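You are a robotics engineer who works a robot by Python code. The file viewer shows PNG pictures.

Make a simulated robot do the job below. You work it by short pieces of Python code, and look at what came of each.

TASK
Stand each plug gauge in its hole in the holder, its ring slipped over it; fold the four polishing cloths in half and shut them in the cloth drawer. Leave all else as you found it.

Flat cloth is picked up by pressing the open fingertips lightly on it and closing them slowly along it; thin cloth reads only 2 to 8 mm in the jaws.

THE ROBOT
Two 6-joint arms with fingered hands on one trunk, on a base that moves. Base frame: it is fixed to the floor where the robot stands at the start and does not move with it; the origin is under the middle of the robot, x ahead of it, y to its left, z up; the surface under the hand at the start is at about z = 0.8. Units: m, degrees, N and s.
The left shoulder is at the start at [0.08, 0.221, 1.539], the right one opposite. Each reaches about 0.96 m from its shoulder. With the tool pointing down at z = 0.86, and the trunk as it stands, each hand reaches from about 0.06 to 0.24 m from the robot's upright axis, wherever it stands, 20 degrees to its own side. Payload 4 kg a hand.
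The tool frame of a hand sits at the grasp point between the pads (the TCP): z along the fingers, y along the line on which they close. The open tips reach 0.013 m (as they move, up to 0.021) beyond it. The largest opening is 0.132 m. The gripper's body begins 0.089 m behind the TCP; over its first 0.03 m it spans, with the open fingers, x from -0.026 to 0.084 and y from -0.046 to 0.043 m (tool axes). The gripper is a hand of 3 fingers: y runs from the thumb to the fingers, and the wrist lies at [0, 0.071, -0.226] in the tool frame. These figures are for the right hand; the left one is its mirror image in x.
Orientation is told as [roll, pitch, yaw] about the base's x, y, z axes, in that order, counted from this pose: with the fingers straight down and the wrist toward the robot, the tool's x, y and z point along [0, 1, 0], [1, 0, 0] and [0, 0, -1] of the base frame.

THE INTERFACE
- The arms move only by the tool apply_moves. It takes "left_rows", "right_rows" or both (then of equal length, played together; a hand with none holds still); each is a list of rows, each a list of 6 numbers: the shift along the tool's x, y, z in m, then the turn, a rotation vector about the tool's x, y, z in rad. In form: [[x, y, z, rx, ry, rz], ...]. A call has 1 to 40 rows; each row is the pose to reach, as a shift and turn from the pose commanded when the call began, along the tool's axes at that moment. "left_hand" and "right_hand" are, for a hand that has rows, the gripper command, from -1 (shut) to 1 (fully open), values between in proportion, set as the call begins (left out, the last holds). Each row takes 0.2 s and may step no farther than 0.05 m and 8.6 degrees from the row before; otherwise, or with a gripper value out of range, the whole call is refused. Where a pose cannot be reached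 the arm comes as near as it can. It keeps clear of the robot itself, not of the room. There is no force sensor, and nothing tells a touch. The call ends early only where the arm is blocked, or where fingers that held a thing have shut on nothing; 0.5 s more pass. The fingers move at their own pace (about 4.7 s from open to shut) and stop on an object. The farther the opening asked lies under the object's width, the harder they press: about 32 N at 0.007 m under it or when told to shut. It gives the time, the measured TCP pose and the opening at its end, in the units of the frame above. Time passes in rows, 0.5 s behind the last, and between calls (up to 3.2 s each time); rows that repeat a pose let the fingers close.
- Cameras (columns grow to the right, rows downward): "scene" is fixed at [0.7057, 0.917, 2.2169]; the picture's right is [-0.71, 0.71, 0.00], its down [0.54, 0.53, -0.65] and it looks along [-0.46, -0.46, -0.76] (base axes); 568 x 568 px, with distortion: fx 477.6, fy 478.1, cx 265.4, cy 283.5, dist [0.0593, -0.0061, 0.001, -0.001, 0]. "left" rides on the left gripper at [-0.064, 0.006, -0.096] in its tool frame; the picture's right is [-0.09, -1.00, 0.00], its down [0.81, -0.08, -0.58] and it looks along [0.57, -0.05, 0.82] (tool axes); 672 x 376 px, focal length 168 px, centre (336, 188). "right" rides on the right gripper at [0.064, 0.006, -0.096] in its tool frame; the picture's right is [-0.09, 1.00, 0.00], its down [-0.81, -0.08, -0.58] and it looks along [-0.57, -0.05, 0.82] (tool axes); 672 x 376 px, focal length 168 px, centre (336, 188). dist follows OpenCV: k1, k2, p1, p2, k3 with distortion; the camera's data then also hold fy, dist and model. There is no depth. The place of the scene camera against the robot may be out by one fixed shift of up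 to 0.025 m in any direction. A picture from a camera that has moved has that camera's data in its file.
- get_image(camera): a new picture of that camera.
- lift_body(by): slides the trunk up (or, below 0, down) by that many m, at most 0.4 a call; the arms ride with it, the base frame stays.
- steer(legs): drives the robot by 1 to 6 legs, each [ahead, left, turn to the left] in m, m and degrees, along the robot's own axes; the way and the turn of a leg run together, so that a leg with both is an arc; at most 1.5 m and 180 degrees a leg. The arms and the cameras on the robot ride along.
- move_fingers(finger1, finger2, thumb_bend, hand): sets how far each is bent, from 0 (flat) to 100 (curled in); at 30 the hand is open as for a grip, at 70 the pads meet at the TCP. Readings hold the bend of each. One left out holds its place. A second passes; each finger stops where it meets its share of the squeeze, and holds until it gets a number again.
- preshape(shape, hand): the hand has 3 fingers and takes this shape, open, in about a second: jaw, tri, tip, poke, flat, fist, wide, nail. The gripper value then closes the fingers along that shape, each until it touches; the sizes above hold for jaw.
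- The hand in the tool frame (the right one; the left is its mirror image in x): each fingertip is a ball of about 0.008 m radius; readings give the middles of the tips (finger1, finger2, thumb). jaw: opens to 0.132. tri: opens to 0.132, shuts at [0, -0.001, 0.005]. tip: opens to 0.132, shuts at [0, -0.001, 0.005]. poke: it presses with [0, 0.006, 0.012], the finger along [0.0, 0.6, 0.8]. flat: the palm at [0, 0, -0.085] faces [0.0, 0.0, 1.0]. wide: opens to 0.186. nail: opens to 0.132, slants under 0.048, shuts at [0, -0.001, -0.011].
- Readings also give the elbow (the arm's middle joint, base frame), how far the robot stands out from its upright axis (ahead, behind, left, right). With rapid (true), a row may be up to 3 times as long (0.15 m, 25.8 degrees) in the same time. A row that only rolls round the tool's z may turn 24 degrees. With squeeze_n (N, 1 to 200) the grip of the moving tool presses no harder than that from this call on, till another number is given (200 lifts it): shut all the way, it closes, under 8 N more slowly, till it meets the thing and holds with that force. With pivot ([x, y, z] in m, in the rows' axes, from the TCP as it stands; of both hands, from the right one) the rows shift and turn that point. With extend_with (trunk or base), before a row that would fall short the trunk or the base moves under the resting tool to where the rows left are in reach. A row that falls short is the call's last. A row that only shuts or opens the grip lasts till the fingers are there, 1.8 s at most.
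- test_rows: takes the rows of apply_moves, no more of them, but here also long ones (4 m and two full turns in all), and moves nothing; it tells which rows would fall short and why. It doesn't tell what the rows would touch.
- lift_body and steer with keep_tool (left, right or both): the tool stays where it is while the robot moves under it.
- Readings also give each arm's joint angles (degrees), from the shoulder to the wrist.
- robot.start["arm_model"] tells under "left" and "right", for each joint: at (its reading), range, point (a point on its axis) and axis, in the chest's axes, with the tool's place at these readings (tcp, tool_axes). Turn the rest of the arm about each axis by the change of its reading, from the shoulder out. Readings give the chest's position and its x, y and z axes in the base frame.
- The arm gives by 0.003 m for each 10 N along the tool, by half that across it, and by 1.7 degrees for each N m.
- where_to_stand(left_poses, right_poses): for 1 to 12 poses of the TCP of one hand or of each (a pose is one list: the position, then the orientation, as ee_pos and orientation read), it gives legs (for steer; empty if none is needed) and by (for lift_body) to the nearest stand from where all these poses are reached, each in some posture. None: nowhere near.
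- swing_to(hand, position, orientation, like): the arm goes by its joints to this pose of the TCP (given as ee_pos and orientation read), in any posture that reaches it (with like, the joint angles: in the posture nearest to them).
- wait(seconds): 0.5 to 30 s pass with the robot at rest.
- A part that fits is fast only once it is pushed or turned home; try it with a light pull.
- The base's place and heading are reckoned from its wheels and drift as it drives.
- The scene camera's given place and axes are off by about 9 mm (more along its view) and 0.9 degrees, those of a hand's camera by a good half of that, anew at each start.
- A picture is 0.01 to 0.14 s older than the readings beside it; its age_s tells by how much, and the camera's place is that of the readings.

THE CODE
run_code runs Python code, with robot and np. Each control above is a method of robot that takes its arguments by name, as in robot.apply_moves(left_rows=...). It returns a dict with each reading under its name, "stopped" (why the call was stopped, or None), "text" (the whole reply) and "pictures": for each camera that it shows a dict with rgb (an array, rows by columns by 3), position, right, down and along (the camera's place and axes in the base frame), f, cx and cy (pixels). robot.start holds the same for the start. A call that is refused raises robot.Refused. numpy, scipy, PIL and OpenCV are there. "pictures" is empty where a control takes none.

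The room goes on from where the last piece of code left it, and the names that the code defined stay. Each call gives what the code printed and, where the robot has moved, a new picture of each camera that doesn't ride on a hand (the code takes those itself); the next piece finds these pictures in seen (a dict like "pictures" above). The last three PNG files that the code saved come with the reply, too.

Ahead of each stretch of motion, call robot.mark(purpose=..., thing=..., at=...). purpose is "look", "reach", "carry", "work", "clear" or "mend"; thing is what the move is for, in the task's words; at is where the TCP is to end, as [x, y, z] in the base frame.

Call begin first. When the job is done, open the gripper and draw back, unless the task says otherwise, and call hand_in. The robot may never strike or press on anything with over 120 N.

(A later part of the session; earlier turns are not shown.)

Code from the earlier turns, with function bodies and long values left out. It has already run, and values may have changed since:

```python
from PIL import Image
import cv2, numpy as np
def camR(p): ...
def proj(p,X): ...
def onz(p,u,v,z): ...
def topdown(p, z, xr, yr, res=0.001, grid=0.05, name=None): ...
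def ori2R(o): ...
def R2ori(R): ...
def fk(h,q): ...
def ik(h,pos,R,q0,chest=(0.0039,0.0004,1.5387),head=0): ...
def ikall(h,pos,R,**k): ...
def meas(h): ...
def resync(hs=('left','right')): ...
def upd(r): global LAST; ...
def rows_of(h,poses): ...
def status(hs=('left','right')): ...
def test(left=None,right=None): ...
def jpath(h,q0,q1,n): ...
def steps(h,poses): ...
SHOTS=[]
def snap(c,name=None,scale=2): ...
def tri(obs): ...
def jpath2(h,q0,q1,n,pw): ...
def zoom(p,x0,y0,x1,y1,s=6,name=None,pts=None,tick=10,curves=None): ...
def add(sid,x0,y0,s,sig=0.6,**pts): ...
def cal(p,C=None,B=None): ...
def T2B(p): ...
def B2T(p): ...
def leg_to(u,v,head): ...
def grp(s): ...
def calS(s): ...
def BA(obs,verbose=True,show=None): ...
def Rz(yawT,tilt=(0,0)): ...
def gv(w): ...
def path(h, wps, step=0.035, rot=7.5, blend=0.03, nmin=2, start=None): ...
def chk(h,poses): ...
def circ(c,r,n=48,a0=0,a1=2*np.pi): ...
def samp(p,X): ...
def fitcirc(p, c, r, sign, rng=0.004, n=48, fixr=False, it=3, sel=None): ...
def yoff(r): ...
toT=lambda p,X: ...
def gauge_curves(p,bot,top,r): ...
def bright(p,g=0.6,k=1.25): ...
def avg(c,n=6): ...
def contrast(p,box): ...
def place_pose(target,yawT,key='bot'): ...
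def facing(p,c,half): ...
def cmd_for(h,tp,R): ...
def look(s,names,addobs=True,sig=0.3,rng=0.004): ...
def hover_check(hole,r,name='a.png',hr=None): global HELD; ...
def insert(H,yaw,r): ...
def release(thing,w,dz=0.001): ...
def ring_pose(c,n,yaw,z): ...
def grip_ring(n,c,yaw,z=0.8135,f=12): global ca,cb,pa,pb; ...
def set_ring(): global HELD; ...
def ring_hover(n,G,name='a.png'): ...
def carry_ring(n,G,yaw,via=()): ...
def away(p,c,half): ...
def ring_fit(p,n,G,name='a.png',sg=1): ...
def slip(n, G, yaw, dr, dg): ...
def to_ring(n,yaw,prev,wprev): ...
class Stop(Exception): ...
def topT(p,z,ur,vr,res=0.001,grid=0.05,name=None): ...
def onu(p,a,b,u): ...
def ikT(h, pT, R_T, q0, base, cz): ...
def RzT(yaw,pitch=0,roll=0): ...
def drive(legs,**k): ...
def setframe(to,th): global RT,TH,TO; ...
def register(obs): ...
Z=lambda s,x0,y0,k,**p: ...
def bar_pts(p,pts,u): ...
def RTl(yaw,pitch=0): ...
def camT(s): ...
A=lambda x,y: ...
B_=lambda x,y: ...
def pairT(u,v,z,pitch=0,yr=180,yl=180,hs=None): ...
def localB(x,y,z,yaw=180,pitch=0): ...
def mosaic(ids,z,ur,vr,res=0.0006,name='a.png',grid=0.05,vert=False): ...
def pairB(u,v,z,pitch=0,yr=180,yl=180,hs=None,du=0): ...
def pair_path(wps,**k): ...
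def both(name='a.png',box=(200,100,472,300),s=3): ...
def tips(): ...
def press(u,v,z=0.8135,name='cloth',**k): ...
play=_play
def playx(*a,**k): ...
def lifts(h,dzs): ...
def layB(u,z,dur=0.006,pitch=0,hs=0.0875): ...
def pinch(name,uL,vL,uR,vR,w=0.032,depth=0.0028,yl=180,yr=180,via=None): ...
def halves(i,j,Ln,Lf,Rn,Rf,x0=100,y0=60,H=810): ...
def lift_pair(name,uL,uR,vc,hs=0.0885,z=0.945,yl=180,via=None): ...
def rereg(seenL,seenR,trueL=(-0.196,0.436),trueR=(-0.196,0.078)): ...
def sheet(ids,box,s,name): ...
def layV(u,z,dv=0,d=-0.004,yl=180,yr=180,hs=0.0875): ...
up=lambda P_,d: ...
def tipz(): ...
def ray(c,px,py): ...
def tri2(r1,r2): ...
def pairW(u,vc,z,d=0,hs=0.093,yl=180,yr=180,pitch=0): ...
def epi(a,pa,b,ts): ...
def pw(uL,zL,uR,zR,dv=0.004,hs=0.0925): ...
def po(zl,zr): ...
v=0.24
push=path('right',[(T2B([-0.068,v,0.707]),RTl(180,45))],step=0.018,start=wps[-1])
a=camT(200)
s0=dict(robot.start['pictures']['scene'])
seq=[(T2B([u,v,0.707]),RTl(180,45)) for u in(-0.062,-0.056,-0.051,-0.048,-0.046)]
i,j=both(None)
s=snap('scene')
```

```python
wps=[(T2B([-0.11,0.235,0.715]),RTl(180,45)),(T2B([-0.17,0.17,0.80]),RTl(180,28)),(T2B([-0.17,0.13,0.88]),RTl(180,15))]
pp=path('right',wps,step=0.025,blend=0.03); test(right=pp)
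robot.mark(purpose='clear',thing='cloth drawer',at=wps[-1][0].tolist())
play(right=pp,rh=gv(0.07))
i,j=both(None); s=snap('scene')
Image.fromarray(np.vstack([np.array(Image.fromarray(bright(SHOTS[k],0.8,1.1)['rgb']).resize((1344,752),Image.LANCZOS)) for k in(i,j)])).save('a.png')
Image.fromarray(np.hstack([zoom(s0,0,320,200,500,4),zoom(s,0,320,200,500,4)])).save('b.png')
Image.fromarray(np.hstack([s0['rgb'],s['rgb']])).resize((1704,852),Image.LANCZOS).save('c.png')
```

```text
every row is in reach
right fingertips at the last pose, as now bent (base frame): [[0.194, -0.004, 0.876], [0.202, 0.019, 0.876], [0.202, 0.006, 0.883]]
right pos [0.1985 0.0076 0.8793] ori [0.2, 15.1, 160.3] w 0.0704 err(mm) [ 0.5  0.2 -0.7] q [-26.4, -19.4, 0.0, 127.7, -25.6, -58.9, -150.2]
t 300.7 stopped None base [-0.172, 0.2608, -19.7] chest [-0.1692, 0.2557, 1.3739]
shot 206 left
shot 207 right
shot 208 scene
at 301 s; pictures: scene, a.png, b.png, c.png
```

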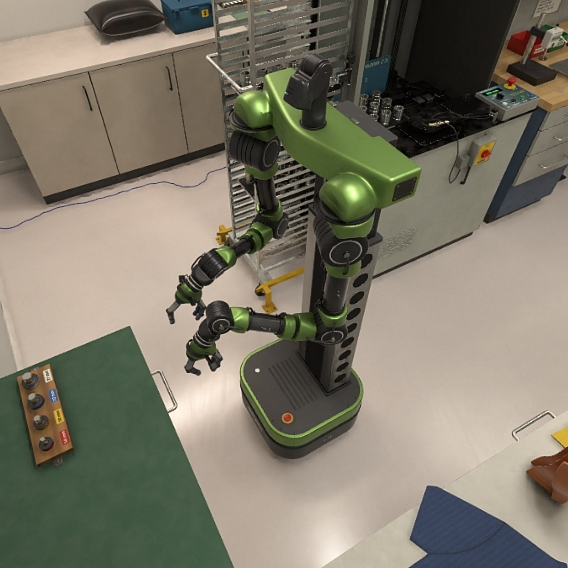

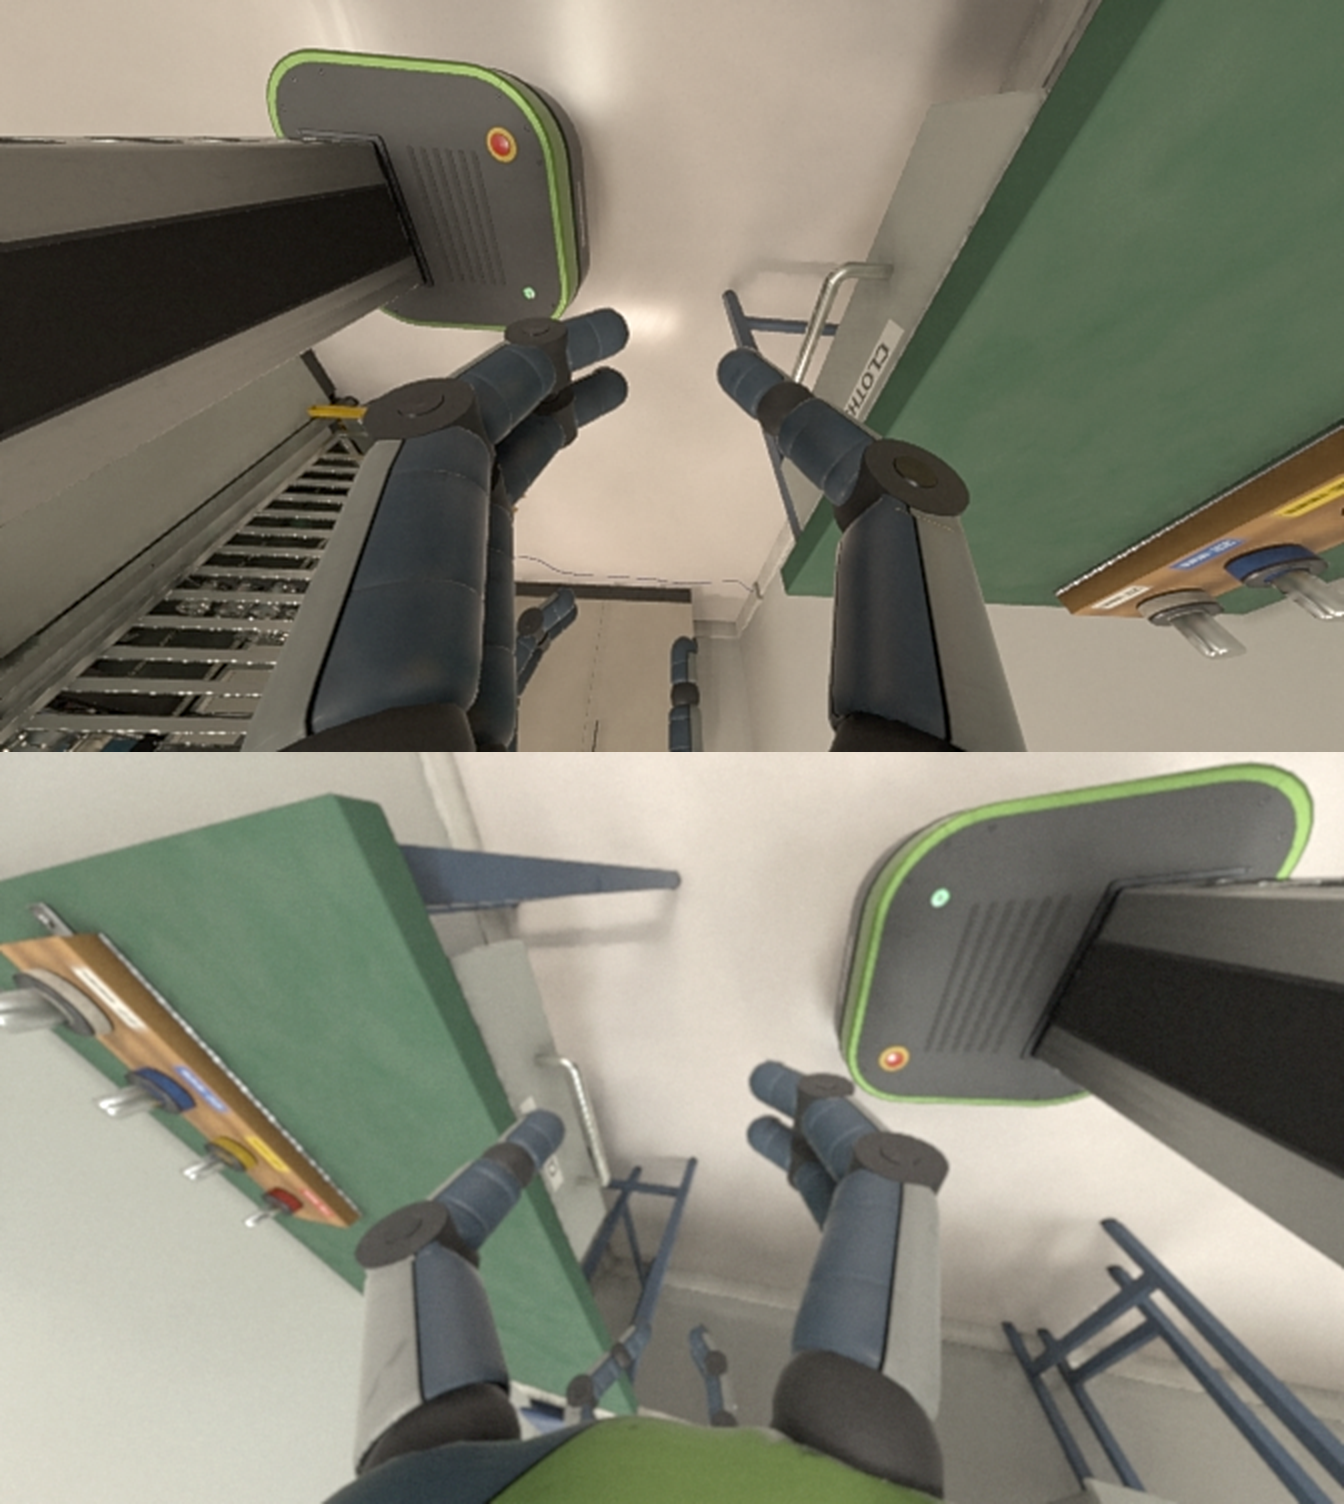

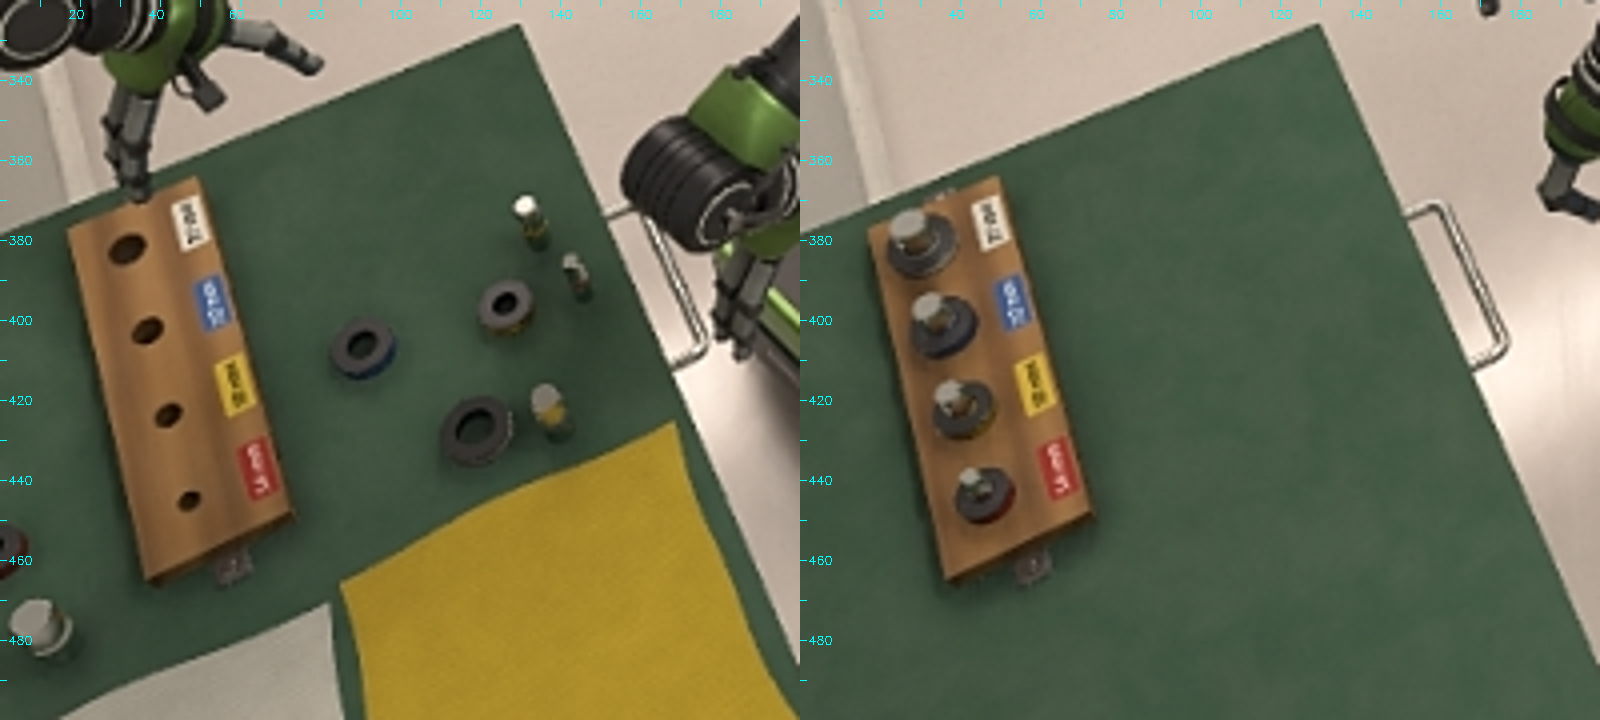

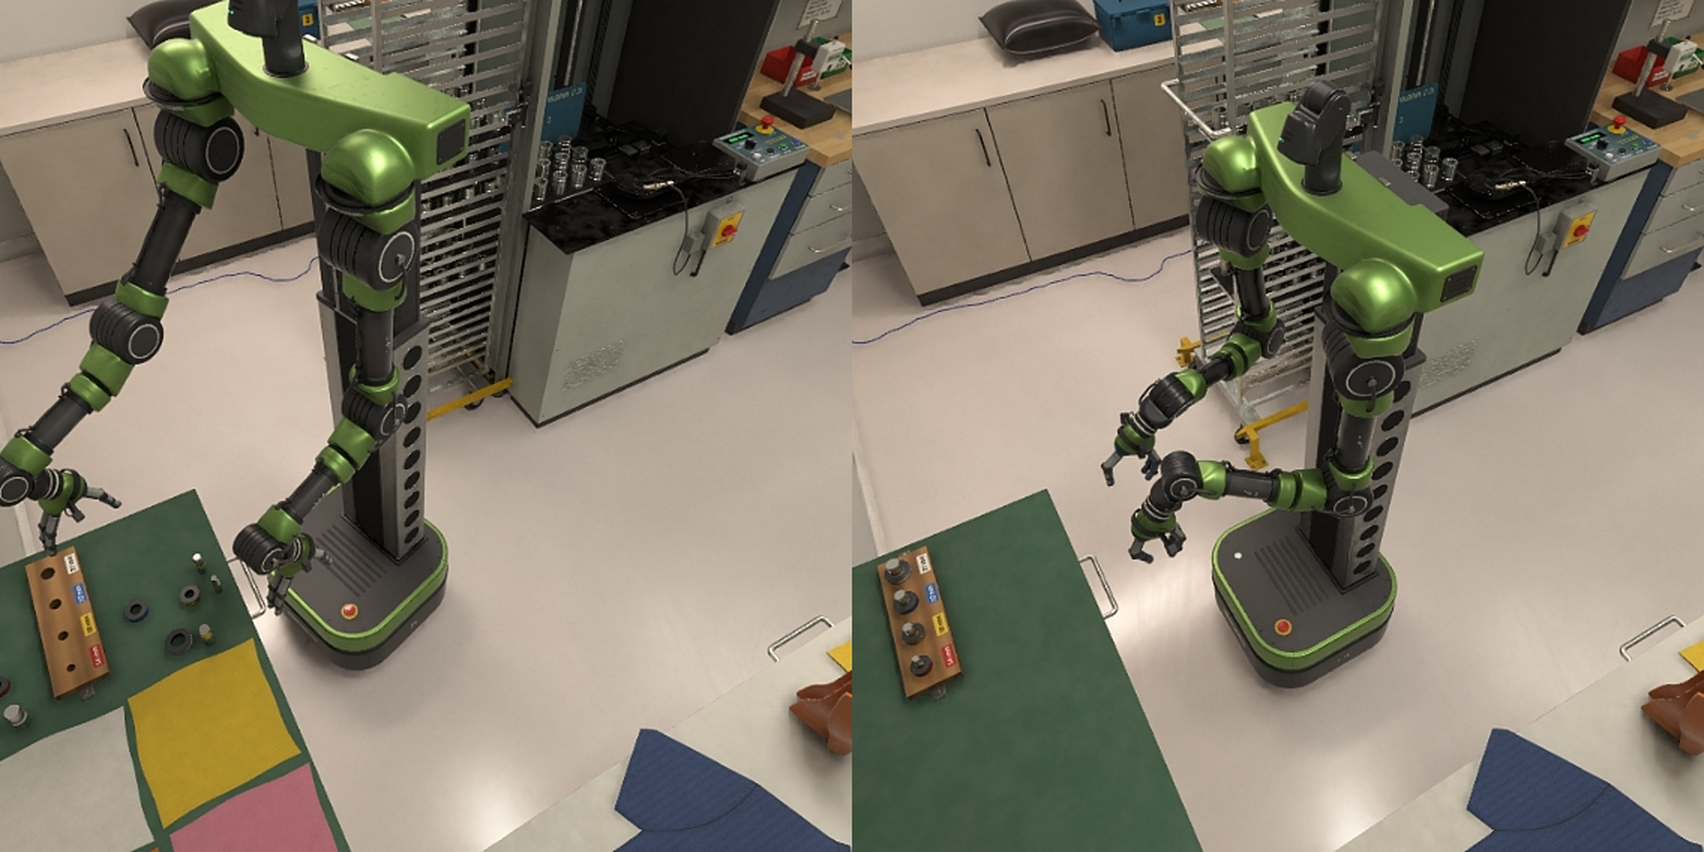

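Request:
hand_in()

```text
Handed in.
```

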